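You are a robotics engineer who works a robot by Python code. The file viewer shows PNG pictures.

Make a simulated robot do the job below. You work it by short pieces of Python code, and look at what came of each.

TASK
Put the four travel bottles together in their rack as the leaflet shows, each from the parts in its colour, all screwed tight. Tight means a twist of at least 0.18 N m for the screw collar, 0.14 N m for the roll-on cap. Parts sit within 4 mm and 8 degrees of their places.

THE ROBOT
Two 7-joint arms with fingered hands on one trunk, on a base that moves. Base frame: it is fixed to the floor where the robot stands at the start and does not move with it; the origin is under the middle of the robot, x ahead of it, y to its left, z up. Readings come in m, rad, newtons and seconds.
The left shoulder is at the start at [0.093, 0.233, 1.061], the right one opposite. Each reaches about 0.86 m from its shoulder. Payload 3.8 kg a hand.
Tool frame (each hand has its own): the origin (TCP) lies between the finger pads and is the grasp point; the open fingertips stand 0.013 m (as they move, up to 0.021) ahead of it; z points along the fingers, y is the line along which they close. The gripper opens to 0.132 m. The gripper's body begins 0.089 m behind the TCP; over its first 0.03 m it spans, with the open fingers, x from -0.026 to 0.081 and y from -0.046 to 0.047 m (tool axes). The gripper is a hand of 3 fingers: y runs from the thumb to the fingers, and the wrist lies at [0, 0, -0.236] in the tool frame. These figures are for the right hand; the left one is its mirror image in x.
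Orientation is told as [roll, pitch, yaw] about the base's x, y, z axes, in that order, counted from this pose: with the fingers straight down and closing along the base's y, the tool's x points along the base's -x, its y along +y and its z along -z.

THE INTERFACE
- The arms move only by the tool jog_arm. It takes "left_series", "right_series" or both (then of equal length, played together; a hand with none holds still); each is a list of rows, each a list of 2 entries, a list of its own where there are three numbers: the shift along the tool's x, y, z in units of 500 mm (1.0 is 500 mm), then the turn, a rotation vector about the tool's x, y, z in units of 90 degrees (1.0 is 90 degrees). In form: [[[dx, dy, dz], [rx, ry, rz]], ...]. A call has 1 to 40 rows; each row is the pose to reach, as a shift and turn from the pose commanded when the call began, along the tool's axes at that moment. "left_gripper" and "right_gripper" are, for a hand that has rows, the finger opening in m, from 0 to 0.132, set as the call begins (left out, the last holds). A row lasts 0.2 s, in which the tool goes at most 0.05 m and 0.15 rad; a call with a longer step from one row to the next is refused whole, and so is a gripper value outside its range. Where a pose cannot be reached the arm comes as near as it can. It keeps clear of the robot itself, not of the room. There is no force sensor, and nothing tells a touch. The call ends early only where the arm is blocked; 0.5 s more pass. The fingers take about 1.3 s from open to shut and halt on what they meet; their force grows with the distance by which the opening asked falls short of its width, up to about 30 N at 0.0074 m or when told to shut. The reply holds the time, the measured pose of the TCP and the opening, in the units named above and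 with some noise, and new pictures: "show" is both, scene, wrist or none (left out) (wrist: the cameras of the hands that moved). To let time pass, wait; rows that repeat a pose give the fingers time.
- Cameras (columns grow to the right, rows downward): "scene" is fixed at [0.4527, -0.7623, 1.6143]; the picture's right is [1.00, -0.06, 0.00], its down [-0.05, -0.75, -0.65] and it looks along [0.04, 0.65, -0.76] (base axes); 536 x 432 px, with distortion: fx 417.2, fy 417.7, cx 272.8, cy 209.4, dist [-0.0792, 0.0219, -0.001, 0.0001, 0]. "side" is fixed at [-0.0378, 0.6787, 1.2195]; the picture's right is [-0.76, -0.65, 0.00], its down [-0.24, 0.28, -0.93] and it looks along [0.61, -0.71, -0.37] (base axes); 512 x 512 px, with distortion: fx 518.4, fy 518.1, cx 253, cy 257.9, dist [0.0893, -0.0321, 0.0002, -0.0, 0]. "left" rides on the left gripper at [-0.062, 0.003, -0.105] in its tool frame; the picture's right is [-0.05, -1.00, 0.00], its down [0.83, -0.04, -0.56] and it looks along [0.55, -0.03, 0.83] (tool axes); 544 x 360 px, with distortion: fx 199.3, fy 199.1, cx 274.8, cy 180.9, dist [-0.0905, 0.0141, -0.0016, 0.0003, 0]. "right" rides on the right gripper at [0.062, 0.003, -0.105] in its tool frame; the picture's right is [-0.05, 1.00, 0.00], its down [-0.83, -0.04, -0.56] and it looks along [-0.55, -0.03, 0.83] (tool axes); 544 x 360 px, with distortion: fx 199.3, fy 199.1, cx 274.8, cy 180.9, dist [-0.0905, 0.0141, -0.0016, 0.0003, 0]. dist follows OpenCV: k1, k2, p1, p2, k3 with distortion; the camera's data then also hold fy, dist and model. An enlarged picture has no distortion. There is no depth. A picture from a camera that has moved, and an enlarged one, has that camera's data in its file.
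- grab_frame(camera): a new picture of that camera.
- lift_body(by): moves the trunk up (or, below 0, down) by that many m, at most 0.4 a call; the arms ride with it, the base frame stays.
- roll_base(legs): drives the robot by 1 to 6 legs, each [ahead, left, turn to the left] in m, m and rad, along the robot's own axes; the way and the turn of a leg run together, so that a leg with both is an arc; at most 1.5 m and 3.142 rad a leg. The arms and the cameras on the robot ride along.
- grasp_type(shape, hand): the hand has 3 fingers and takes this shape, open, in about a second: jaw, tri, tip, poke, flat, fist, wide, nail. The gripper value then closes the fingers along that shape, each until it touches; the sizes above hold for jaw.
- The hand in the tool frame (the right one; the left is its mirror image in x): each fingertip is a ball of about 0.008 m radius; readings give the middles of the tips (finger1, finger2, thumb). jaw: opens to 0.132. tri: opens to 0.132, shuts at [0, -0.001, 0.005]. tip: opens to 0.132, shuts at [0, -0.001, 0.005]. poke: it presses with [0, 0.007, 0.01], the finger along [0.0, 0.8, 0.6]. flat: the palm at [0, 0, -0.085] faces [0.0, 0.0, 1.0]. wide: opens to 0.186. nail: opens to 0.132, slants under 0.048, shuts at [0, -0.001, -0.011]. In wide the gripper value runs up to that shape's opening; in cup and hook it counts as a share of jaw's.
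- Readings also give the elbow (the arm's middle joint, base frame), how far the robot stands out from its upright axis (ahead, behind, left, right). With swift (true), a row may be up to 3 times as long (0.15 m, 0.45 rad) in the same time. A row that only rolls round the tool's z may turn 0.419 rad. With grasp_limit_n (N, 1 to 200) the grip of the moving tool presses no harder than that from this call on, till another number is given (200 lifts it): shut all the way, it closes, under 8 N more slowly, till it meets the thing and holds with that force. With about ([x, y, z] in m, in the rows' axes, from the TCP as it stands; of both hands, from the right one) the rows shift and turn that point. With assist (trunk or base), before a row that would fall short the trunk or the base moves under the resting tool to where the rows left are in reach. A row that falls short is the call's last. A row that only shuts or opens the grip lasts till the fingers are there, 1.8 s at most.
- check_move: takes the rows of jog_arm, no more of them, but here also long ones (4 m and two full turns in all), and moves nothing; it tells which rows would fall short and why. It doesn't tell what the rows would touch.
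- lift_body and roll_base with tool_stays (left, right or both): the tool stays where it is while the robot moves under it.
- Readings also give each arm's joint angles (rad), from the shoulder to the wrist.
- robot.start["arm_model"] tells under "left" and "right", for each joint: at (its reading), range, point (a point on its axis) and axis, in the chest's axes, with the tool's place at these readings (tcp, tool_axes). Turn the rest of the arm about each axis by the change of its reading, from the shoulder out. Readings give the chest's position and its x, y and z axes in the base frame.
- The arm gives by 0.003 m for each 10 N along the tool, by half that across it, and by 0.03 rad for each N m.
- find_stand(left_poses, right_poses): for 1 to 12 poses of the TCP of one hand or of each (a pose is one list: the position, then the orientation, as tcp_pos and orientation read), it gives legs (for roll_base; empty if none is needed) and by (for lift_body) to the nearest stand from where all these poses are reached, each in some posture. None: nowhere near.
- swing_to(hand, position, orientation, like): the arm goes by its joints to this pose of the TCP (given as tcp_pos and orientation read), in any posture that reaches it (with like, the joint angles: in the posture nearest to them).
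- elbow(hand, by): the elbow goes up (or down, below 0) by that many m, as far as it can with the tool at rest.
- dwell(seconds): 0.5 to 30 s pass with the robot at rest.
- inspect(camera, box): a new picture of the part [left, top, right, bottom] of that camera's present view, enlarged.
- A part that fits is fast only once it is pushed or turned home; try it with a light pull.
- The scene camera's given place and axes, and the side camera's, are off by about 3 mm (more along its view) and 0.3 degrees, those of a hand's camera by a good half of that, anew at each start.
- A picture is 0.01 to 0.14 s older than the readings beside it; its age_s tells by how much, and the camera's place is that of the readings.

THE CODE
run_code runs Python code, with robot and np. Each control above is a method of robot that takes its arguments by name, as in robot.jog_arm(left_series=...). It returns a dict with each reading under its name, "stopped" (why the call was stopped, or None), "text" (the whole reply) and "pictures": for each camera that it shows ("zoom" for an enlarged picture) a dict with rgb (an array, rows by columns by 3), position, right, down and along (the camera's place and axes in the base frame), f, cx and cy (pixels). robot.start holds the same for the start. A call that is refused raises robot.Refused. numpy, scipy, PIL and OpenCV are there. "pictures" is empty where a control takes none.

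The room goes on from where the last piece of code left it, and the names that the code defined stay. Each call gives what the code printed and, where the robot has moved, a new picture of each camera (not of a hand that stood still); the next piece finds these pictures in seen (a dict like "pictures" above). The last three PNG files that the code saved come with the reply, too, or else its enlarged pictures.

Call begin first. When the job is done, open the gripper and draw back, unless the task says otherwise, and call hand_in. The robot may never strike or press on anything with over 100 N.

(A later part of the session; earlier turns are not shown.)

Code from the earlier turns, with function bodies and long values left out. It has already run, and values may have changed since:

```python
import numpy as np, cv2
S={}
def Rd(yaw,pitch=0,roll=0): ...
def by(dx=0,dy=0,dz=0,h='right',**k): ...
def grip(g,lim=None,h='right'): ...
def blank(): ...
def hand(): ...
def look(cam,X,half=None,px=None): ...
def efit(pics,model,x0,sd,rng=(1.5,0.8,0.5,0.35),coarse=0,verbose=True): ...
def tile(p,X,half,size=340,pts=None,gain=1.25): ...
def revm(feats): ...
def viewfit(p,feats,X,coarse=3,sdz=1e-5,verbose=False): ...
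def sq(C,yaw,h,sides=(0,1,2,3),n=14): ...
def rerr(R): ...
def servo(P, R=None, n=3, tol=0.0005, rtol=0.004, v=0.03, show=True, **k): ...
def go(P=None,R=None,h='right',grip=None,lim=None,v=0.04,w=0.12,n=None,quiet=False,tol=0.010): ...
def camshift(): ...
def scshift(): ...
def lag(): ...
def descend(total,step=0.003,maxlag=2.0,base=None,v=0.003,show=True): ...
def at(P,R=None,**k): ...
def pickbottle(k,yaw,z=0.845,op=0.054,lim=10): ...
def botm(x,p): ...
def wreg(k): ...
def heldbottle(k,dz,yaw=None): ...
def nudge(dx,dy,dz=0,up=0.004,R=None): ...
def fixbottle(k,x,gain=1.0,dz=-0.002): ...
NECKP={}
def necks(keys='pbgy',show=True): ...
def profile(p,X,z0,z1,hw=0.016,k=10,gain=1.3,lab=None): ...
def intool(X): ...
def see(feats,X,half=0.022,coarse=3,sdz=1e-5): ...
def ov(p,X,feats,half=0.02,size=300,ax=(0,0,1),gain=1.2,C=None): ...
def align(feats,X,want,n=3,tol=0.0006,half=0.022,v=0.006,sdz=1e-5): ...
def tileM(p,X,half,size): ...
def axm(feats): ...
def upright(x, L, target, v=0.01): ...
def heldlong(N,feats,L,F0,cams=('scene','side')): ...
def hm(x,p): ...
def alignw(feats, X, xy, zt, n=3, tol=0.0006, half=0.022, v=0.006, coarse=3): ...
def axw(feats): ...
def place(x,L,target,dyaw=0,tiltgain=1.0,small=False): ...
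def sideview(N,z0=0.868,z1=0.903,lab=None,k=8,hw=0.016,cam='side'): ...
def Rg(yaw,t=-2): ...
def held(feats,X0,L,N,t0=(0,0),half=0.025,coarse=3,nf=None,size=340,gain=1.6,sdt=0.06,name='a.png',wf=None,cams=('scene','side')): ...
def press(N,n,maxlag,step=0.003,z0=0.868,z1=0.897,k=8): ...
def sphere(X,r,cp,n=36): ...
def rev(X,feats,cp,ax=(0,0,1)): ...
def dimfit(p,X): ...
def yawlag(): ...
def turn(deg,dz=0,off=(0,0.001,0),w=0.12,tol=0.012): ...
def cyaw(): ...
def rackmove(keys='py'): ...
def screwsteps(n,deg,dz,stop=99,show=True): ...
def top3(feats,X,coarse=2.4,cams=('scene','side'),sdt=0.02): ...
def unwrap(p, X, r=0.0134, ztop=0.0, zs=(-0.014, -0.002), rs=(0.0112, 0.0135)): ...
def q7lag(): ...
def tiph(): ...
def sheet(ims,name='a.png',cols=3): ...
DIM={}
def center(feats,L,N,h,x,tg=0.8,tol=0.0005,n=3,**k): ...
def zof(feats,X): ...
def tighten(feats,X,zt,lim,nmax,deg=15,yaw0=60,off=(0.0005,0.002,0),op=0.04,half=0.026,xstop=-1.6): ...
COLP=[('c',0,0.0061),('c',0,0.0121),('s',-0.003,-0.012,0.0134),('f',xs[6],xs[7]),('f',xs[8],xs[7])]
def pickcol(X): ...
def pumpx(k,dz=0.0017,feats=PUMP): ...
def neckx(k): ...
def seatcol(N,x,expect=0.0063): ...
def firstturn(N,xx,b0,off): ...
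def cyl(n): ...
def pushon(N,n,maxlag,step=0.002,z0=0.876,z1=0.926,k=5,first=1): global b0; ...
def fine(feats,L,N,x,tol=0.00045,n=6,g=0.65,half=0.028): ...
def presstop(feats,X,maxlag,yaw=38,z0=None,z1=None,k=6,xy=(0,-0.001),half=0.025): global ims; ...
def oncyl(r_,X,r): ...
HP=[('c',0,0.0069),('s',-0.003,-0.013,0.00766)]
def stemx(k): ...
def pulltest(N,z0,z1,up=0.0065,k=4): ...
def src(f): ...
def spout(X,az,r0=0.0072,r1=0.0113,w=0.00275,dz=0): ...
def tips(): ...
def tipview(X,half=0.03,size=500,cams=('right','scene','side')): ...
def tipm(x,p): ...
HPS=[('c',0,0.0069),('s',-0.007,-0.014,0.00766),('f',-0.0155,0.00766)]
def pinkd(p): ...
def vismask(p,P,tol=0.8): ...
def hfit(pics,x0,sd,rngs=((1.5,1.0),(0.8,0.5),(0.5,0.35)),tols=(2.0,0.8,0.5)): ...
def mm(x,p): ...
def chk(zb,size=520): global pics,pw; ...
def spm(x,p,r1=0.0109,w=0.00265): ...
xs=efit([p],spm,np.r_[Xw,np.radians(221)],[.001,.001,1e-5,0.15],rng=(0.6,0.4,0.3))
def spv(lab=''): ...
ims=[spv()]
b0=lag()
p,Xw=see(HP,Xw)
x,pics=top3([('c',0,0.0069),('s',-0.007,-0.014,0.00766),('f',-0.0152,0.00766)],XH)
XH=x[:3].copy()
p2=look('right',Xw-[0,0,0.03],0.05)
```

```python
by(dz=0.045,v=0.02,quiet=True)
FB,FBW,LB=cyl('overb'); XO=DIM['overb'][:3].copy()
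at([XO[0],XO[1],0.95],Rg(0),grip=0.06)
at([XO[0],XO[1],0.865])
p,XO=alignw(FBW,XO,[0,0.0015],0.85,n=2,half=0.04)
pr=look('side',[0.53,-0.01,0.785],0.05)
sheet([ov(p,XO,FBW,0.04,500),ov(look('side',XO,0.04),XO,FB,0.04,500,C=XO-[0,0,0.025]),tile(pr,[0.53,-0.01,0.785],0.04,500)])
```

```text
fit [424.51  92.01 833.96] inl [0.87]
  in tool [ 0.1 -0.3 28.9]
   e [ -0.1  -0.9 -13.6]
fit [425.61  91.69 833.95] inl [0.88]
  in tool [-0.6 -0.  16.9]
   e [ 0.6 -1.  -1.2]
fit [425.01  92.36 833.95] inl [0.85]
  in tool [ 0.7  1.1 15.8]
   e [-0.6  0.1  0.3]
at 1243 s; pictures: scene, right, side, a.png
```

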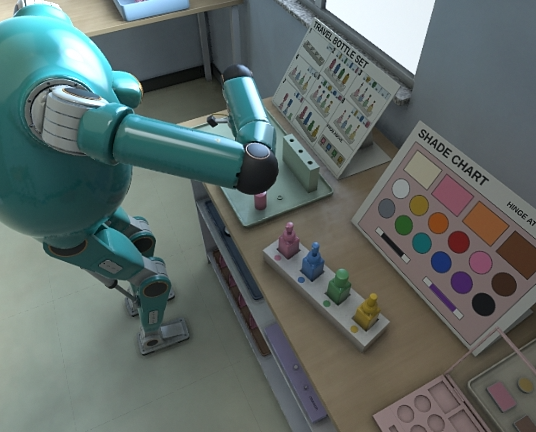

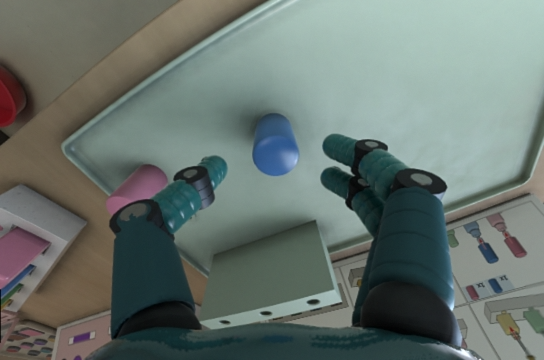

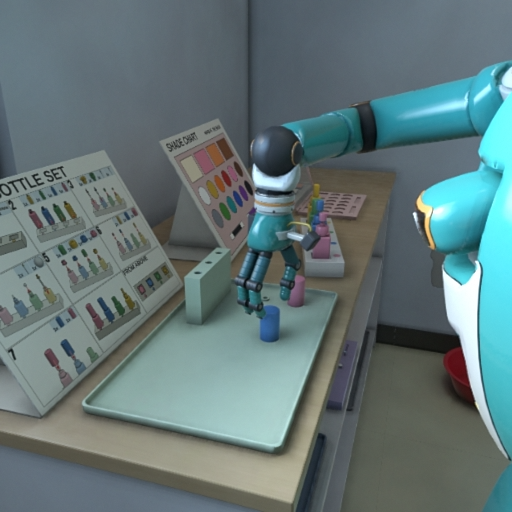

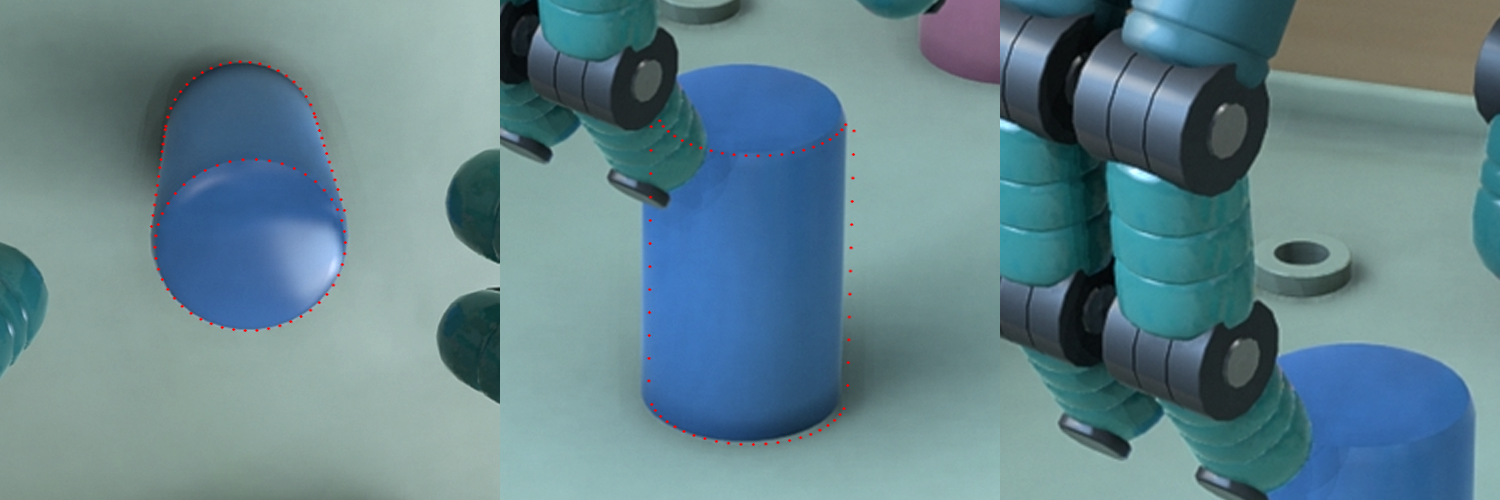

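```python
grip(0.048,10)
p,XO=alignw(FBW,XO,[0,0.0015],0.829,n=2,half=0.04)
grip(0.0,10)
by(dz=0.012,v=0.004,quiet=True)
p,X3=see(FBW,XO+[0,0,0.012],half=0.04); TO=intool(X3)
sheet([ov(p,X3,FBW,0.04,500),ov(look('side',X3-[0,0,0.025],0.04),X3,FB,0.04,500,C=X3-[0,0,0.025])])
```

```text
open 0.0477 [[0.0125, 0.0314, 0.0053], [-0.0122, 0.0319, 0.0043], [-0.0007, -0.0334, 0.0038]]
fit [425.48  91.93 833.95] inl [0.95]
  in tool [ 0.3  1.1 15.8]
   e [ -0.2   0.1 -20.7]
fit [424.88  91.55 833.95] inl [0.77]
  in tool [ 0.2  1.1 -5. ]
   e [-0.2 -0.5 -0.8]
open 0.0255 [[0.0124, 0.0193, 0.0052], [-0.0121, 0.0204, 0.0051], [0.0001, -0.0205, 0.0035]]
fit [423.87  91.56 845.95] inl [0.7]
  in tool [ 0.8  1.8 -5.8]
at 1249 s; pictures: scene, right, side, a.png
```

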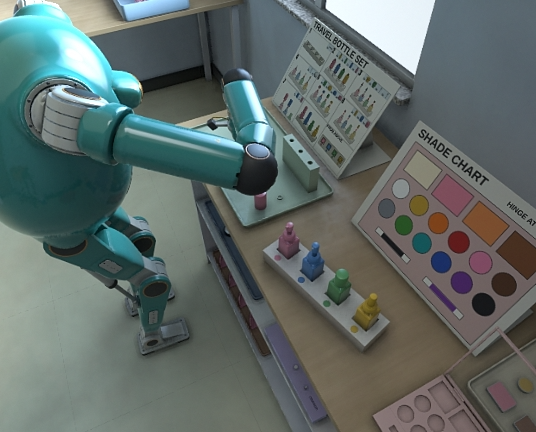

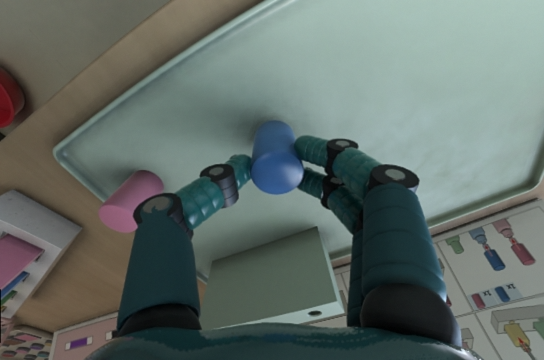

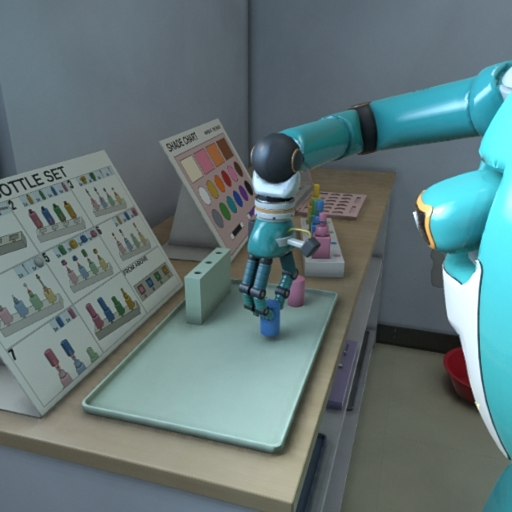

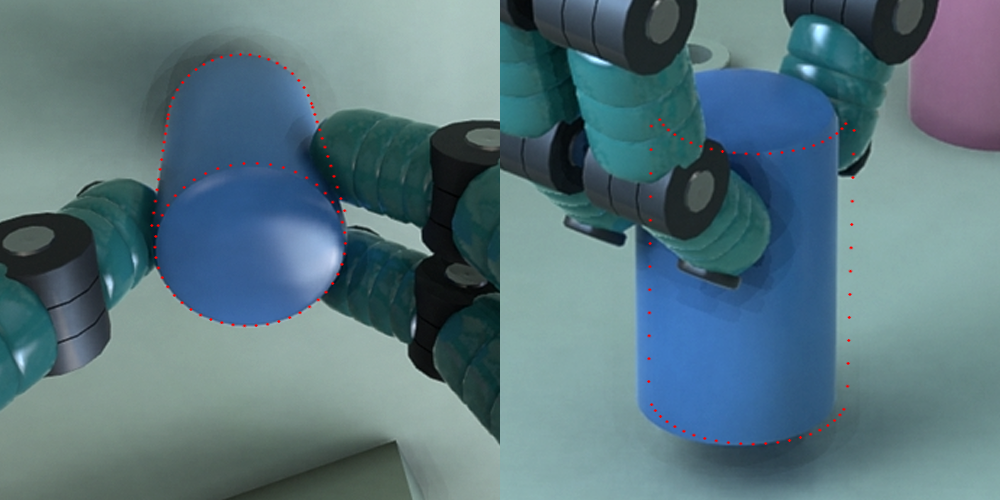

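```python
print(COLP)
NB=NECKP['b'].copy(); print(NB)
by(dz=0.15,v=0.03,quiet=True)
at([0.53,-0.15,0.995],Rg(-60))
at([NB[0],NB[1],0.99],Rg(-85))
P,R=hand(); off=R@TO
at([NB[0]-off[0],NB[1]-off[1],0.972],v=0.01)
CF=[('c',0,0.0126),('s',-0.002,-0.012,0.0134),('f',-0.0145,0.0155)]
CB=np.r_[NB[:2],0.8813]
pics=[look(c_,CB,0.03) for c_ in ['scene','side']]
xc=efit(pics,revm(CF),CB,[.002,.002,.001],coarse=1.6)
sheet([ov(p,xc,CF,0.03,500,gain=1.5) for p in pics],'b.png')
P,R=hand(); X0=P+R@TO
x=held(FB,X0,LB,np.r_[xc[:2],0.9143],size=500,half=0.04,sdt=0.04,wf=FBW,nf=[('c',0,0.0069)])
```

```text
[('c', 0, 0.0061), ('c', 0, 0.0121), ('s', -0.003, -0.012, 0.0134), ('f', np.float64(-0.014312858997806923), np.float64(0.016231349670410275)), ('f', np.float64(-0.015242875965810572), np.float64(0.016231349670410275))]
[ 0.5739 -0.2661  0.8771]
fit [ 573.48 -266.63  881.73] inl [0.57, 0.57]
fit [ 574.68 -265.93  976.68   -6.83  -23.68] inl [0.93, 0.71]
fit [ 574.57 -267.3   976.65   -4.52  -19.09] inl [0.88]
fit [ 574.74 -265.86  976.73   -4.6   -19.97   -0.18   -1.49   -0.13] inl [0.87, 0.93, 0.71]
  bottom-target [ 1.5  1.8 11.4] top-target [ 1.3  0.8 62.4] tilt [-0.3 -1.1] intool [-0.3  1.9 -4.6]
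at 1256 s; pictures: scene, right, side, b.png, a.png
```

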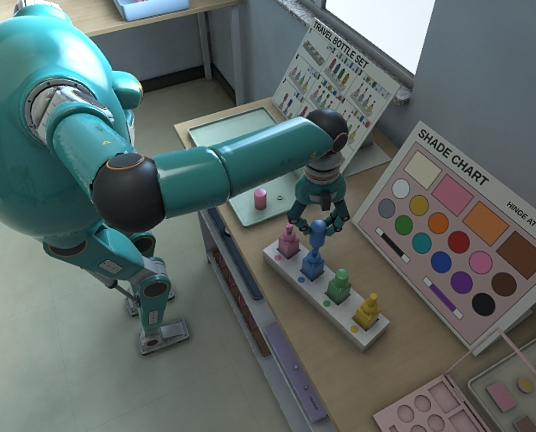

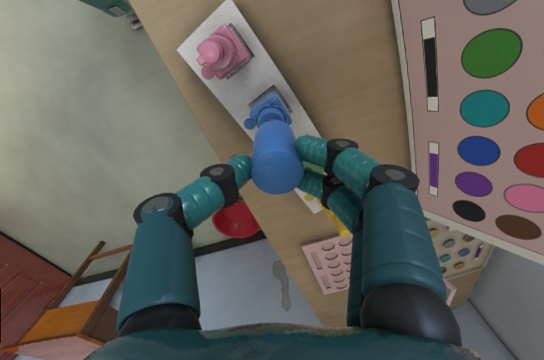

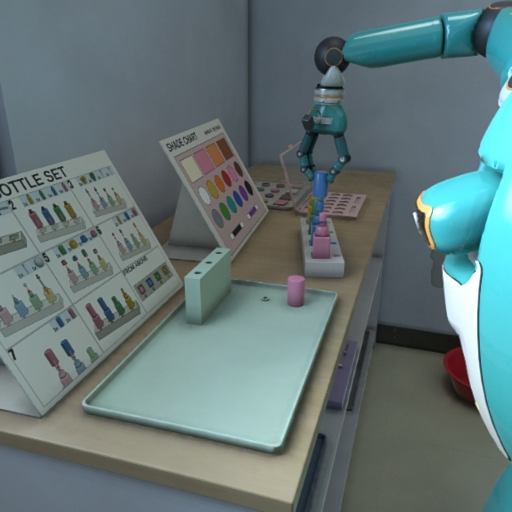

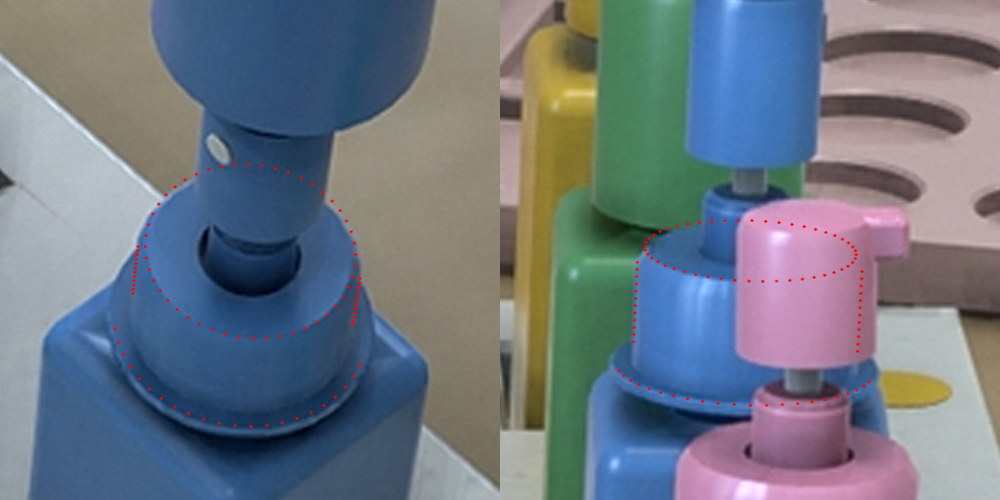

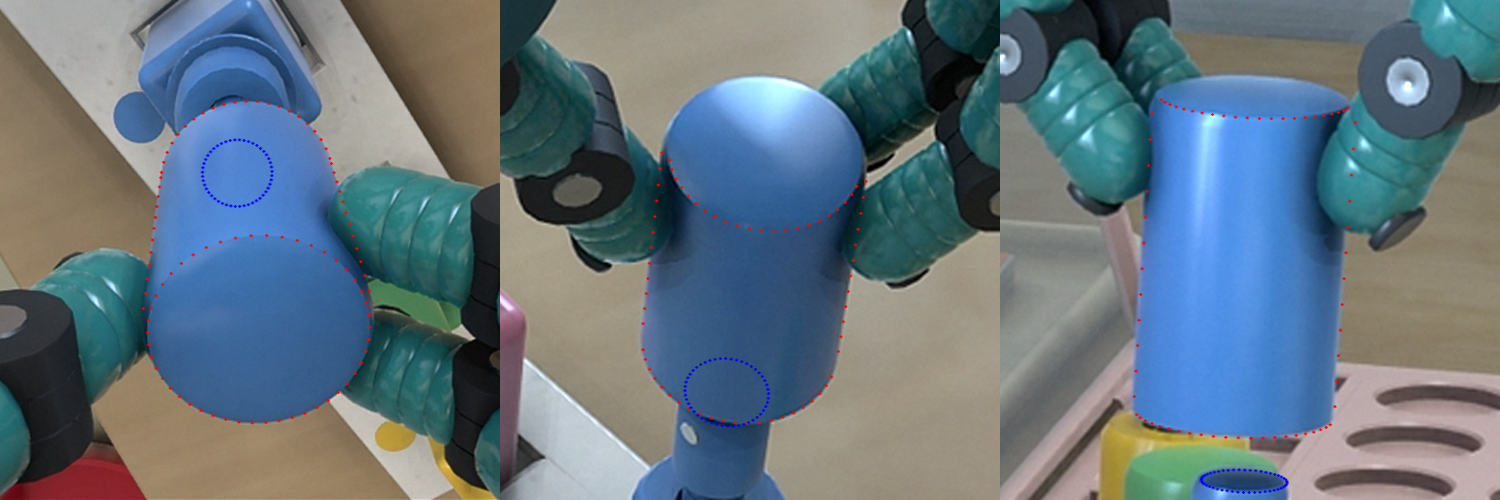

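```python
xc=efit(pics,revm(COLP[1:]),CB,[.002,.002,.001],coarse=1.6); CB=xc.copy()
sheet([ov(p,xc,COLP,0.03,500,gain=1.5) for p in pics],'b.png')
place(x,LB,np.r_[CB[:2],0.921])
x=held(FB,np.r_[CB[:2],0.921+LB],LB,np.r_[CB[:2],0.9143],size=500,half=0.04,sdt=0.02,wf=FBW,nf=[('c',0,0.0069)])
```

```text
fit [ 573.7  -266.86  881.45] inl [0.6, 0.56]
fit [ 572.68 -267.37  972.83    5.75   33.94] inl [0.91, 0.65]
fit [ 572.19 -267.84  972.42    8.61   35.02] inl [0.84]
fit [ 572.76 -267.31  972.82    8.23   34.65   -0.58   -0.57   -0.45] inl [0.83, 0.85, 0.65]
  bottom-target [-1.4 -2.2  7.5] top-target [-0.9 -0.4 58.5] tilt [0.5 2. ] intool [ 0.1  1.9 -4.3]
at 1258 s; pictures: scene, right, side, b.png, a.png
```

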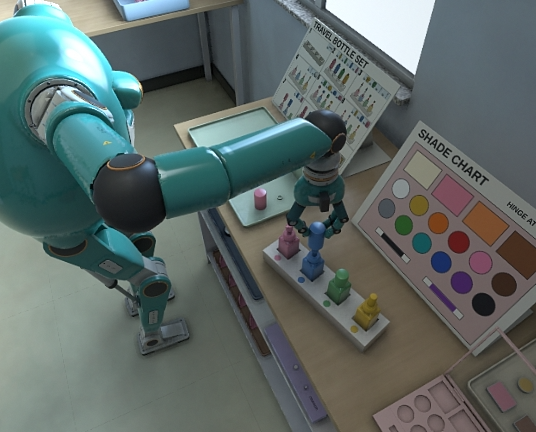

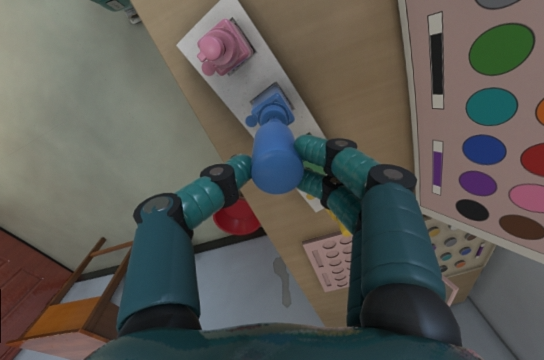

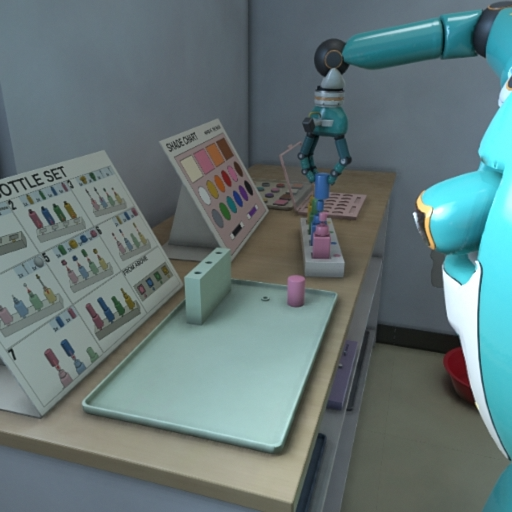

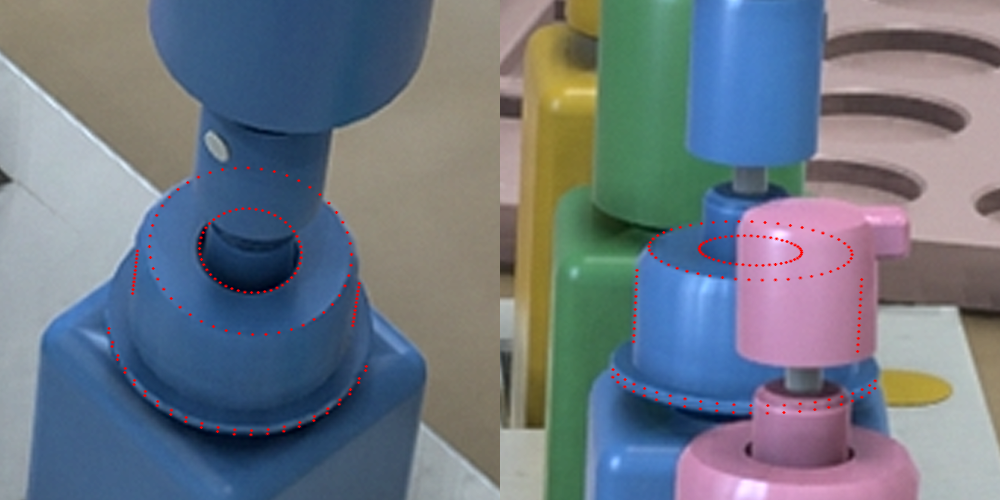

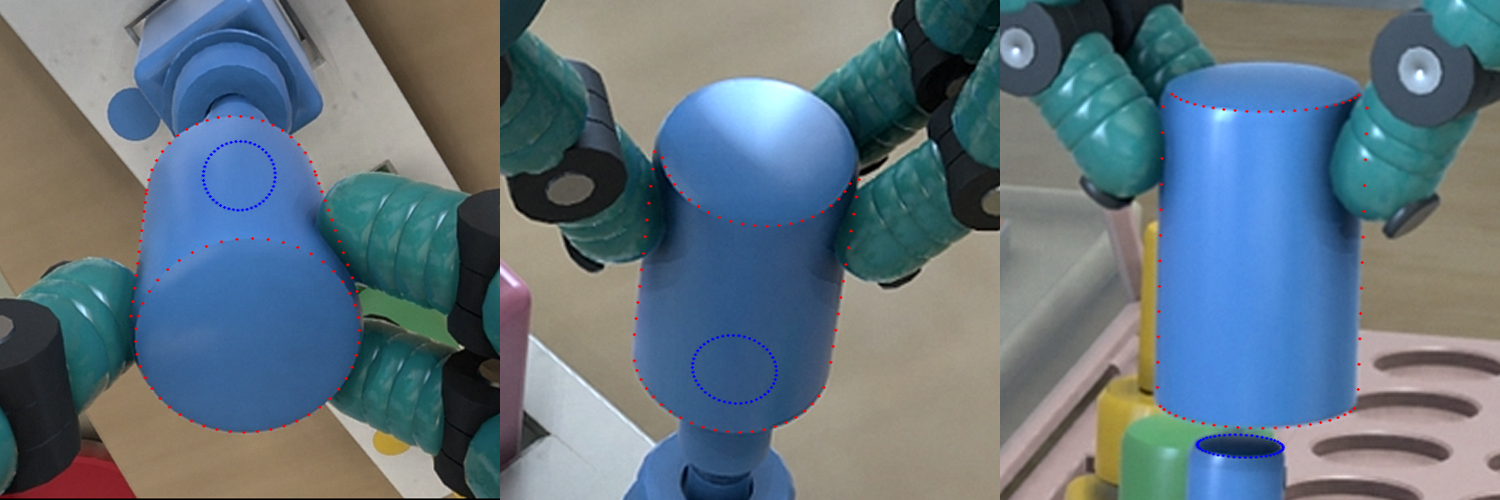

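```python
def inhand(feats,X):
    p=look('right',X-[0,0,0.02],0.04); xw=efit([p],axm(feats),np.r_[X,0,0],[.003,.003,.001,.06,.06],coarse=3,rng=(2,1.2,0.8,0.4),verbose=False)
    P,R=hand(); a=R.T@np.r_[xw[3:5],1]; print('intool',(intool(xw[:3])*1000).round(1),'tilt tool',np.degrees(a[:2]).round(2),'world',np.degrees(xw[3:5]).round(2),S['right_fingertips']); return xw
X0=x[:3]+x[5:8]
for i in range(3):
    inhand(FBW,X0); by(0,0,0,quiet=True); robot.dwell(seconds=1.0)
inhand(FBW,X0); blank()
```

```text
intool [ 0.2  1.9 -4.3] tilt tool [0.98 2.59] world [0.5  1.99] [[0.0124, 0.0193, 0.0052], [-0.0121, 0.0204, 0.0051], [0.0001, -0.0205, 0.0035]]
intool [ 0.2  1.9 -4.4] tilt tool [1.06 2.6 ] world [0.5  2.06] [[0.0124, 0.0193, 0.0052], [-0.0121, 0.0204, 0.0051], [0.0001, -0.0205, 0.0035]]
intool [ 0.2  1.9 -4.3] tilt tool [1.09 2.64] world [0.54 2.1 ] [[0.0124, 0.0193, 0.0052], [-0.0121, 0.0204, 0.0051], [0.0001, -0.0205, 0.0035]]
intool [ 0.2  1.9 -4.3] tilt tool [1.06 2.65] world [0.56 2.07] [[0.0124, 0.0193, 0.0052], [-0.0121, 0.0204, 0.0051], [0.0001, -0.0205, 0.0035]]
at 1261 s; pictures: scene, side, a.png
```

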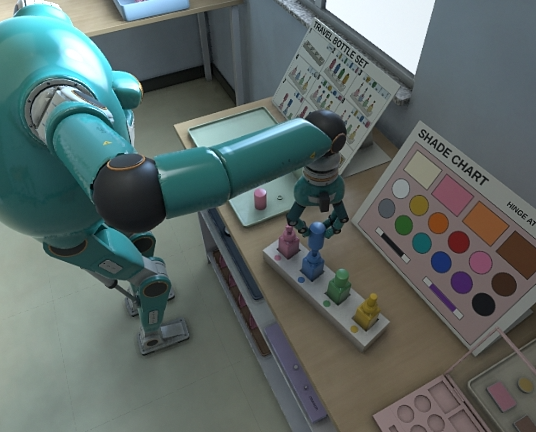

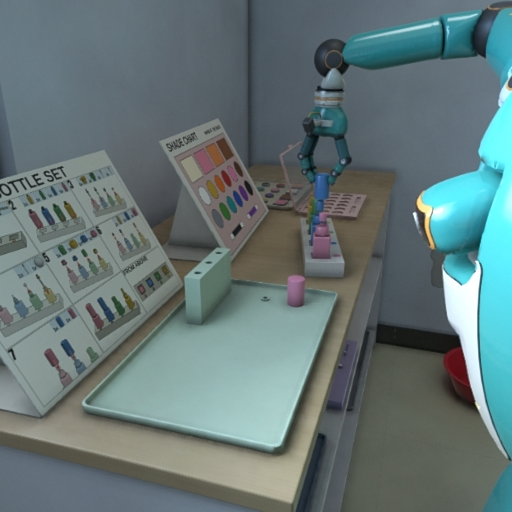

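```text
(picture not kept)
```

```python
place(x,LB,np.r_[CB[:2],0.919],tiltgain=0.7)
x=held(FB,np.r_[CB[:2],0.919+LB],LB,np.r_[CB[:2],0.9143],size=500,half=0.04,sdt=0.02,wf=FBW,nf=[('c',0,0.0069)])
inhand(FBW,x[:3]+x[5:8])
e=CB[:2]-(x[:2]-x[3:5]*LB)
if np.linalg.norm(e)<0.003:
    by(e[0]*0.6,e[1]*0.6,0,quiet=True); by(dz=0.886-(x[2]-LB),v=0.004,quiet=True)
    x=held(FB,np.r_[CB[:2],0.886+LB],LB,CB,size=500,half=0.04,sdt=0.02,wf=FBW,nf=[('c',0,0.0134)])
    inhand(FBW,x[:3]+x[5:8])
```

```text
fit [ 574.27 -265.8   970.09   -3.93    0.18] inl [0.9, 0.84]
fit [ 573.48 -266.56  970.03   -1.32    0.98] inl [0.83]
fit [ 574.34 -265.77  970.09   -1.87    0.61   -0.88   -0.79   -0.04] inl [0.83, 0.9, 0.84]
  bottom-target [0.7 1.1 4.7] top-target [ 0.6  1.1 55.8] tilt [-0.1  0. ] intool [-0.   1.7 -4.5]
intool [ 0.   1.7 -4.6] tilt tool [0.15 2.04] world [-0.07  0.06] [[0.0124, 0.0193, 0.0052], [-0.0121, 0.0204, 0.0051], [0.0001, -0.0205, 0.0035]]
fit [ 573.39 -266.55  936.78   -5.15   -5.13] inl [0.84, 0.44]
fit [ 572.61 -267.61  936.67   -2.61    1.38] inl [0.81]
fit [ 573.37 -266.52  936.84   -2.66   -0.19   -0.76   -1.15   -0.25] inl [0.82, 0.85, 0.44]
  bottom-target [-0.2  0.4  4.3] top-target [-0.3  0.3 55.4] tilt [-0.2 -0. ] intool [-0.   1.7 -4.5]
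intool [ 0.1  1.7 -4.6] tilt tool [0.08 1.93] world [-0.18  0.06] [[0.0124, 0.0193, 0.0052], [-0.0121, 0.0204, 0.0051], [0.0001, -0.0205, 0.0035]]
at 1266 s; pictures: scene, right, side, a.png
```

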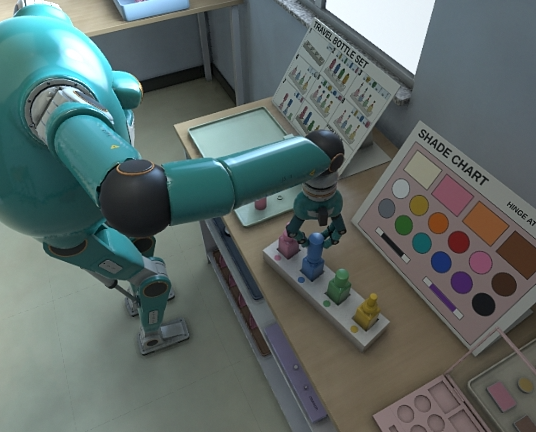

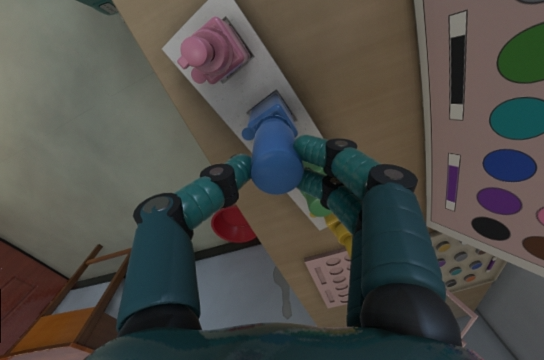

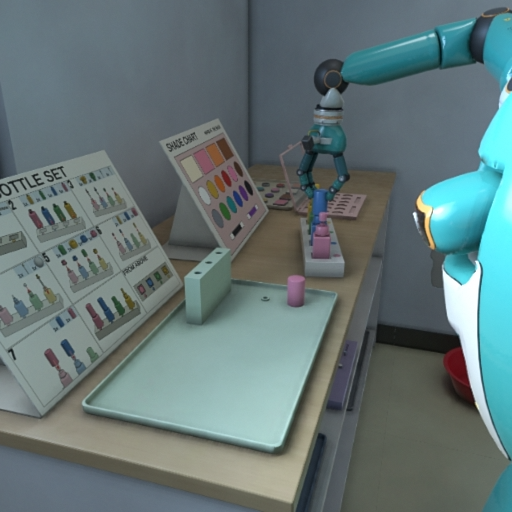

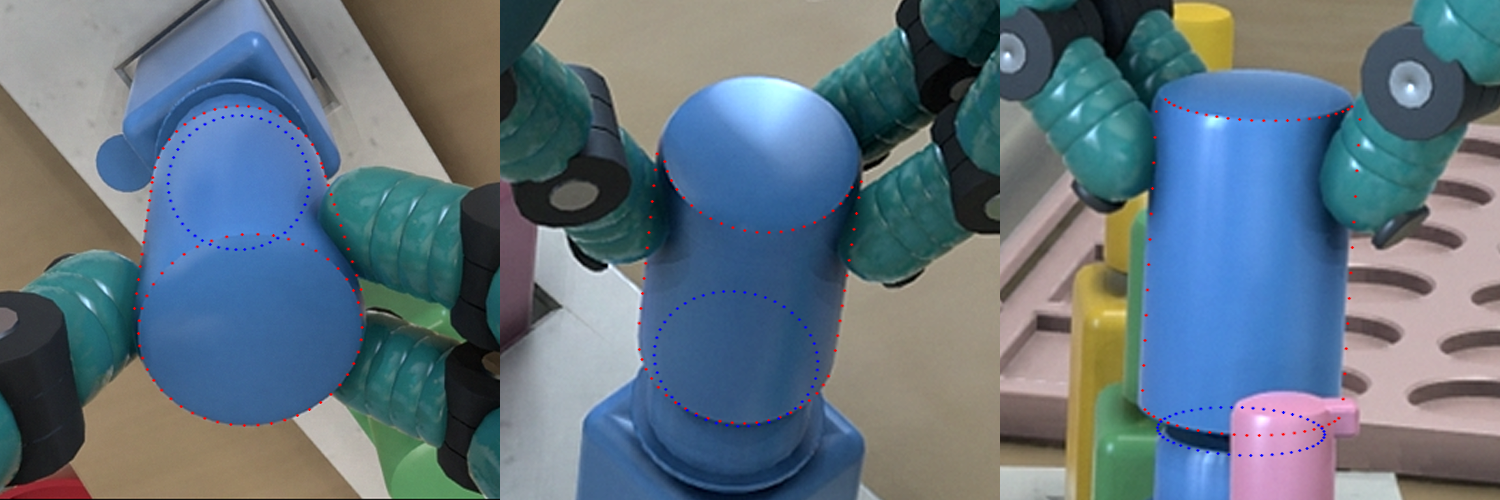

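```python
b0=lag(); ims=[]
for i in range(12):
    by(dz=-0.002,v=0.001,quiet=True,tol=0.025); l=lag()-b0; print((i+1)*2,l.round(1),end=' ')
    ims.append(sideview(CB,0.855,0.94,lab='%d %.1f'%((i+1)*2,l[2]),k=4,hw=0.025))
    if l[2]>4: break
sheet(ims[-7:],'b.png',cols=7)
p=look('scene',CB,0.04); sheet([tile(p,CB,0.04,500,None,1.5)])
```

```text
2 [-1.2  0.1 -0.8] 4 [ 0.6 -0.1 -0.8] 6 [ 0.5 -0.5 -0.6] 8 [ 0.5  0.5 -0.1] 10 [ 0.   0.6 -1.4] 12 [ 0.2 -0.1 -0.8] 14 [ 0.5 -0.3 -0. ] 16 [ 0.5 -0.7 -0.2] 18 [0.3 0.  0.1] 20 [-0.7  0.   1.4] 22 [-0.4 -0.1  3.2] 24 [-0.  -0.   4.2]
at 1280 s; pictures: scene, right, side, b.png, a.png
```

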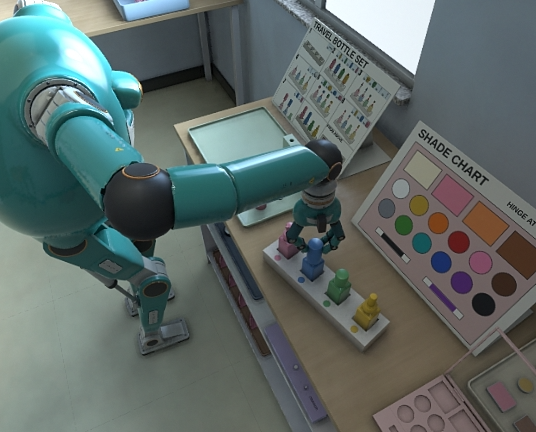

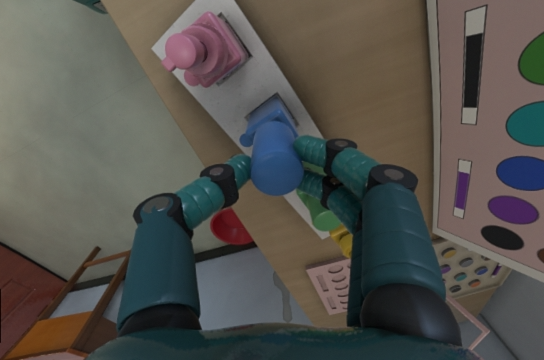

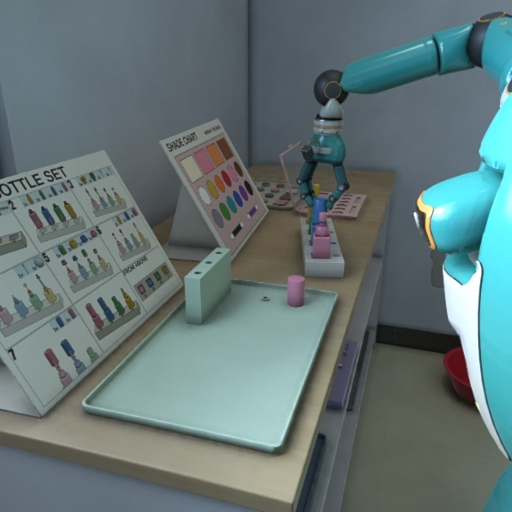

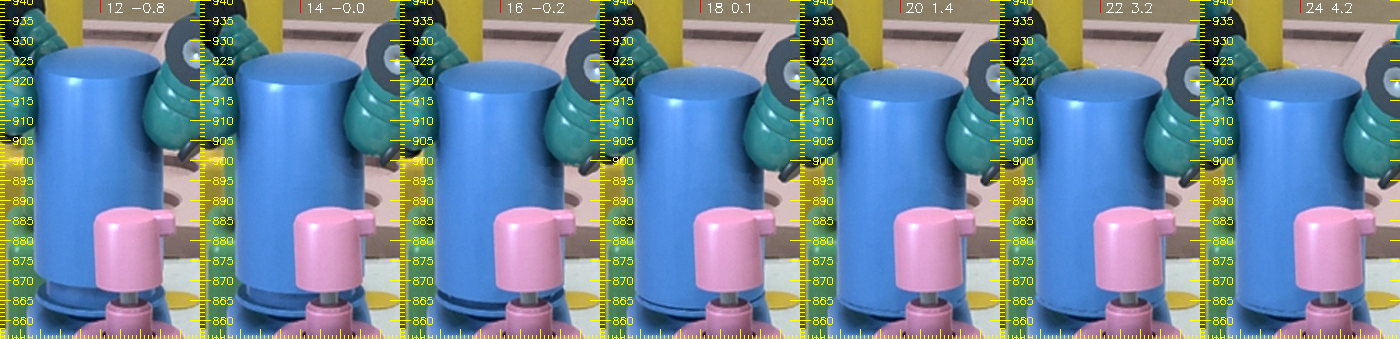

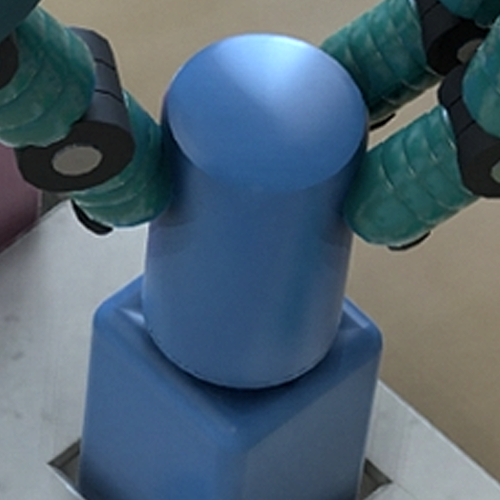

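```python
def cv(lab,N): return sideview(N,0.845,0.93,lab=lab,k=5,hw=0.026)
def sv(N): return tile(look('scene',N-[0,0,0.01],0.035),N-[0,0,0.01],0.035,425,None,1.5)
ims=[cv('push',CB)]; im2=[sv(CB)]
by(dz=0.009,v=0.001,quiet=True); ims.append(cv('pull',CB)); im2.append(sv(CB)); print(lag()-b0)
sheet(ims+im2,'b.png',cols=4)
```

```text
[ 0.8002  0.5759 -0.3943]
at 1282 s; pictures: scene, right, side, b.png
```

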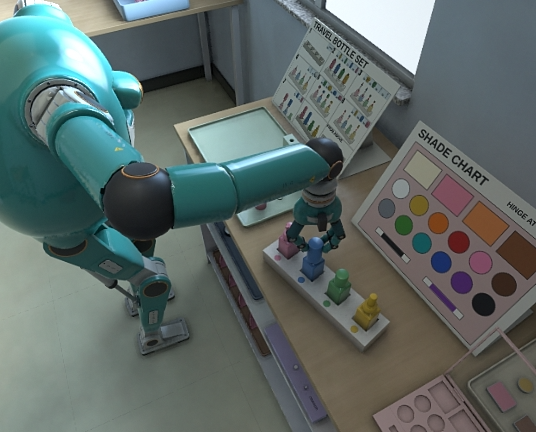

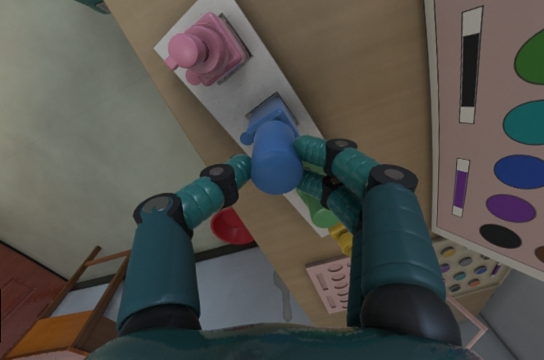

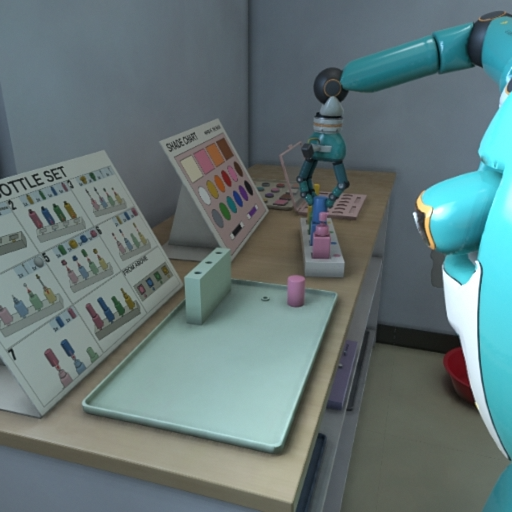

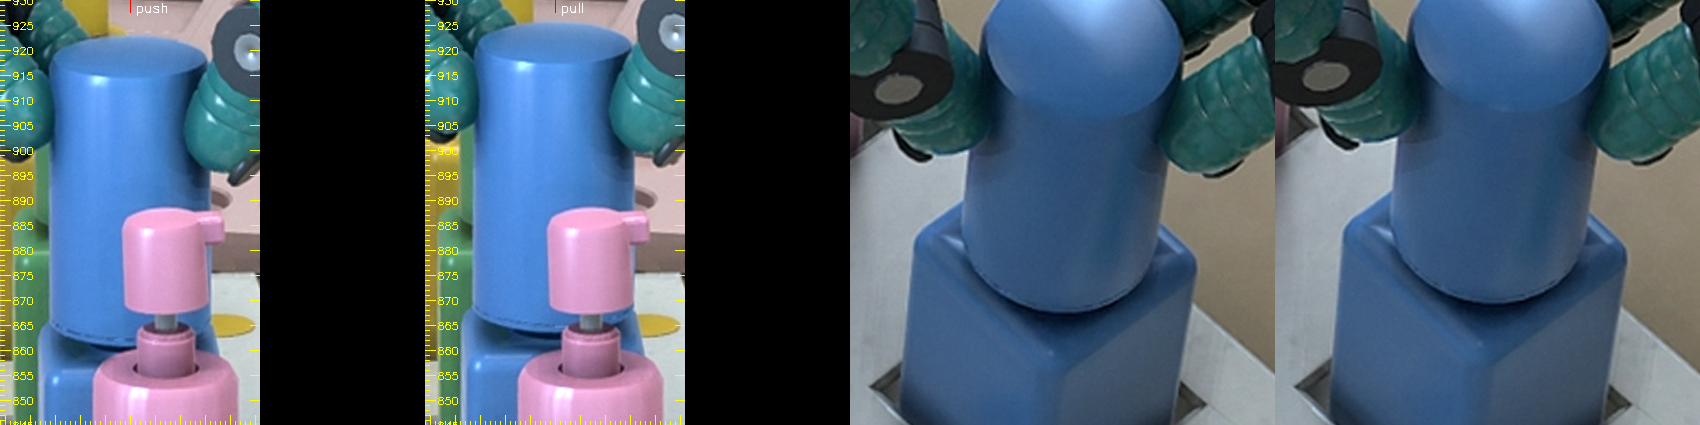

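```python
by(dz=-0.005,v=0.001,quiet=True); grip(0.0,20)
by(dz=-0.006,v=0.001,quiet=True,tol=0.02); print(lag()-b0); ims=[cv('press',CB)]
by(dz=0.0055,v=0.001,quiet=True,tol=0.02); print(lag()-b0)
grip(0.05,10)
by(dz=0.06,v=0.012,quiet=True); ims.append(cv('free',CB))
xo,pics=top3(FB,np.r_[CB[:2],0.918]); 
sheet(ims+[tile(p,xo[:3]-[0,0,0.025],0.04,425,axm(FB)(xo,p)[0],1.5) for p in pics],'b.png',cols=4)
FP,FPW,LP=cyl('overp'); XO=DIM['overp'][:3].copy()
at([0.52,-0.13,0.975],Rg(-40)); at([XO[0],XO[1],0.95],Rg(0),grip=0.06)
at([XO[0],XO[1],0.865])
p,XO=alignw(FPW,XO,[0,0.0017],0.85,n=2,half=0.04)
sheet([ov(p,XO,FPW,0.04,500)])
```

```text
open 0.0247 [[0.012, 0.0189, 0.0049], [-0.0117, 0.0188, 0.005], [-0.0004, -0.0201, 0.0047]]
[0.9314 0.9845 6.0072]
[0.4953 0.9395 1.5336]
open 0.0497 [[0.0114, 0.0329, 0.0047], [-0.0113, 0.0319, 0.0051], [-0.0011, -0.0338, 0.0042]]
fit [ 574.35 -265.79  917.22    3.21   16.53] inl [1.0, 0.62]
fit [466.91 -35.39 833.89] inl [0.89]
  in tool [-0.1 -2.6 29.8]
   e [  0.3  -3.2 -13.8]
fit [466.31 -35.68 833.89] inl [0.87]
  in tool [ 0.8  1.8 15.5]
   e [-0.8  0.6  0.2]
fit [466.82 -34.84 833.89] inl [0.85]
  in tool [-0.3  1.7 17. ]
   e [ 0.4  0.6 -1.2]
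at 1301 s; pictures: scene, right, side, b.png, a.png
```

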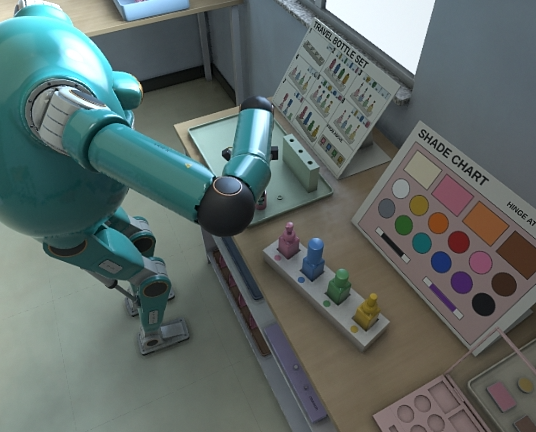

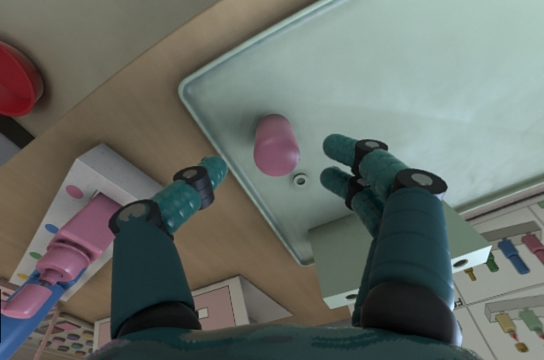

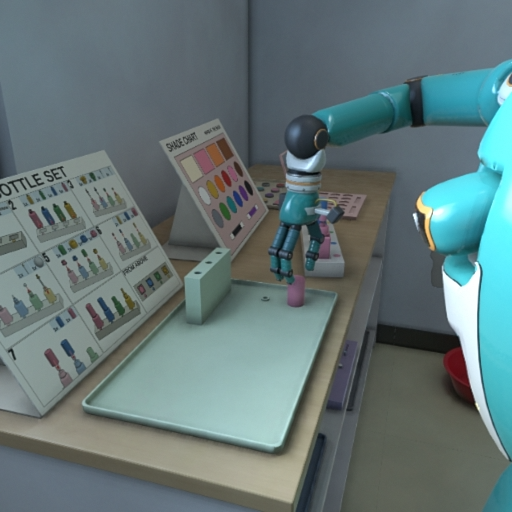

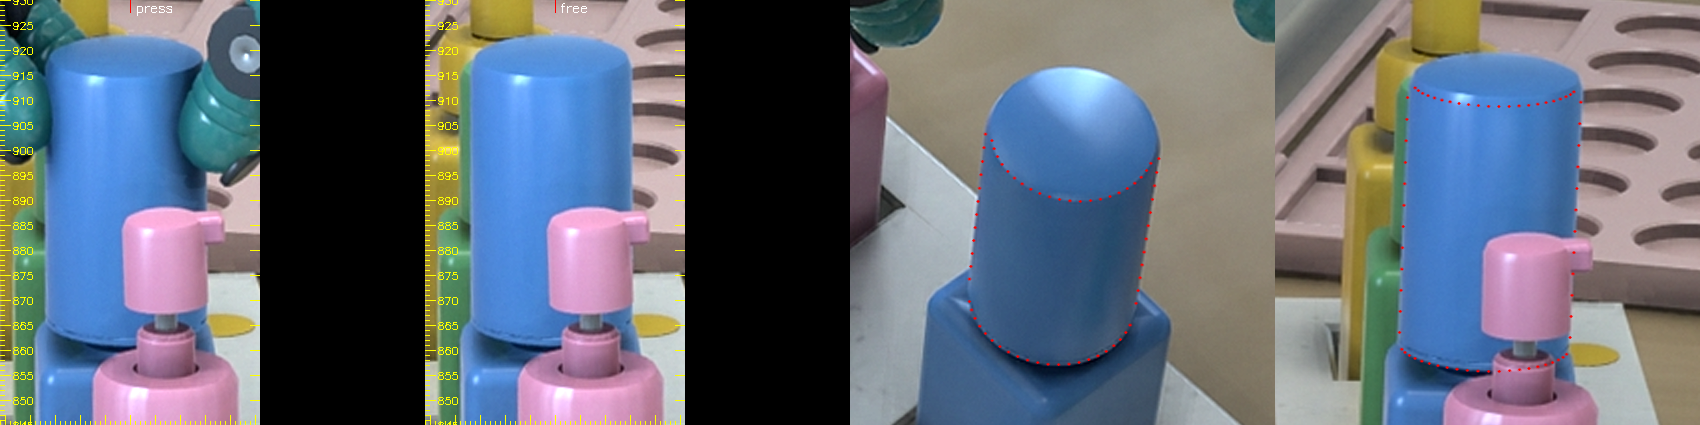

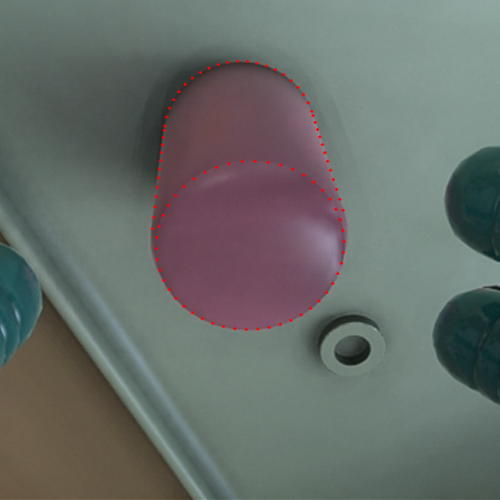

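```python
grip(0.048,10)
p,XO=alignw(FPW,XO,[0,0.0017],0.829,n=2,half=0.04)
grip(0.0,10)
by(dz=0.012,v=0.004,quiet=True)
xw=inhand(FPW,XO+[0,0,0.012]); TO=intool(xw[:3])
NP_=NECKP['p'].copy()
by(dz=0.15,v=0.03,quiet=True)
CP=np.r_[NP_[:2],0.8813]
at([0.49,-0.12,0.99],Rg(-60))
pics=[look(c_,CP,0.03) for c_ in ['scene','side']]
xc=efit(pics,revm(COLP[1:]),CP,[.002,.002,.001],coarse=1.6); CP=xc.copy()
sheet([ov(p,xc,COLP,0.03,500,gain=1.5) for p in pics],'b.png')
at([NP_[0],NP_[1],0.985],Rg(-85))
P,R=hand(); off=R@TO
at([CP[0]-off[0],CP[1]-off[1],0.966],v=0.01)
P,R=hand(); X0=P+R@TO
x=held(FP,X0,LP,np.r_[CP[:2],0.909],size=500,half=0.04,sdt=0.04,wf=FPW,nf=[('c',0,0.0069)])
inhand(FPW,x[:3]+x[5:8])
```

```text
open 0.0484 [[0.012, 0.0316, 0.0049], [-0.0119, 0.0317, 0.0053], [0.0002, -0.0325, 0.0036]]
fit [466.49 -35.62 833.89] inl [0.87]
  in tool [ 0.2  1.6 16.2]
   e [ -0.1   0.5 -21.9]
fit [465.34 -35.72 833.89] inl [0.85]
  in tool [-0.2  2.3 -5.7]
   e [0.2 0.4 0.1]
open 0.0267 [[0.0123, 0.0191, 0.0052], [-0.0121, 0.0197, 0.0042], [0.0002, -0.0236, 0.0041]]
intool [-0.1  0.5 -5.9] tilt tool [-0.44  2.04] world [0.23 0.11] [[0.0119, 0.0172, 0.0053], [-0.0122, 0.0193, 0.0046], [0.0006, -0.0221, 0.0041]]
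fit [ 525.87 -205.4   881.41] inl [0.72, 0.67]
fit [ 526.29 -207.56  971.3    -4.8   -11.74] inl [0.88, 0.6]
fit [ 525.55 -205.88  970.75   -3.43  -10.82] inl [0.83]
fit [ 526.32 -207.56  971.32   -3.36  -10.97   -0.77    1.67   -0.58] inl [0.85, 0.88, 0.62]
  bottom-target [ 0.6 -1.6 11.3] top-target [ 0.4 -2.2 62.3] tilt [-0.2 -0.6] intool [-0.1  0.6 -5.9]
intool [-0.1  0.7 -5.9] tilt tool [-0.45  2.05] world [-0.19 -0.62] [[0.0119, 0.0172, 0.0053], [-0.0122, 0.0193, 0.0046], [0.0006, -0.0221, 0.0041]]
at 1314 s; pictures: scene, right, side, b.png, a.png
```

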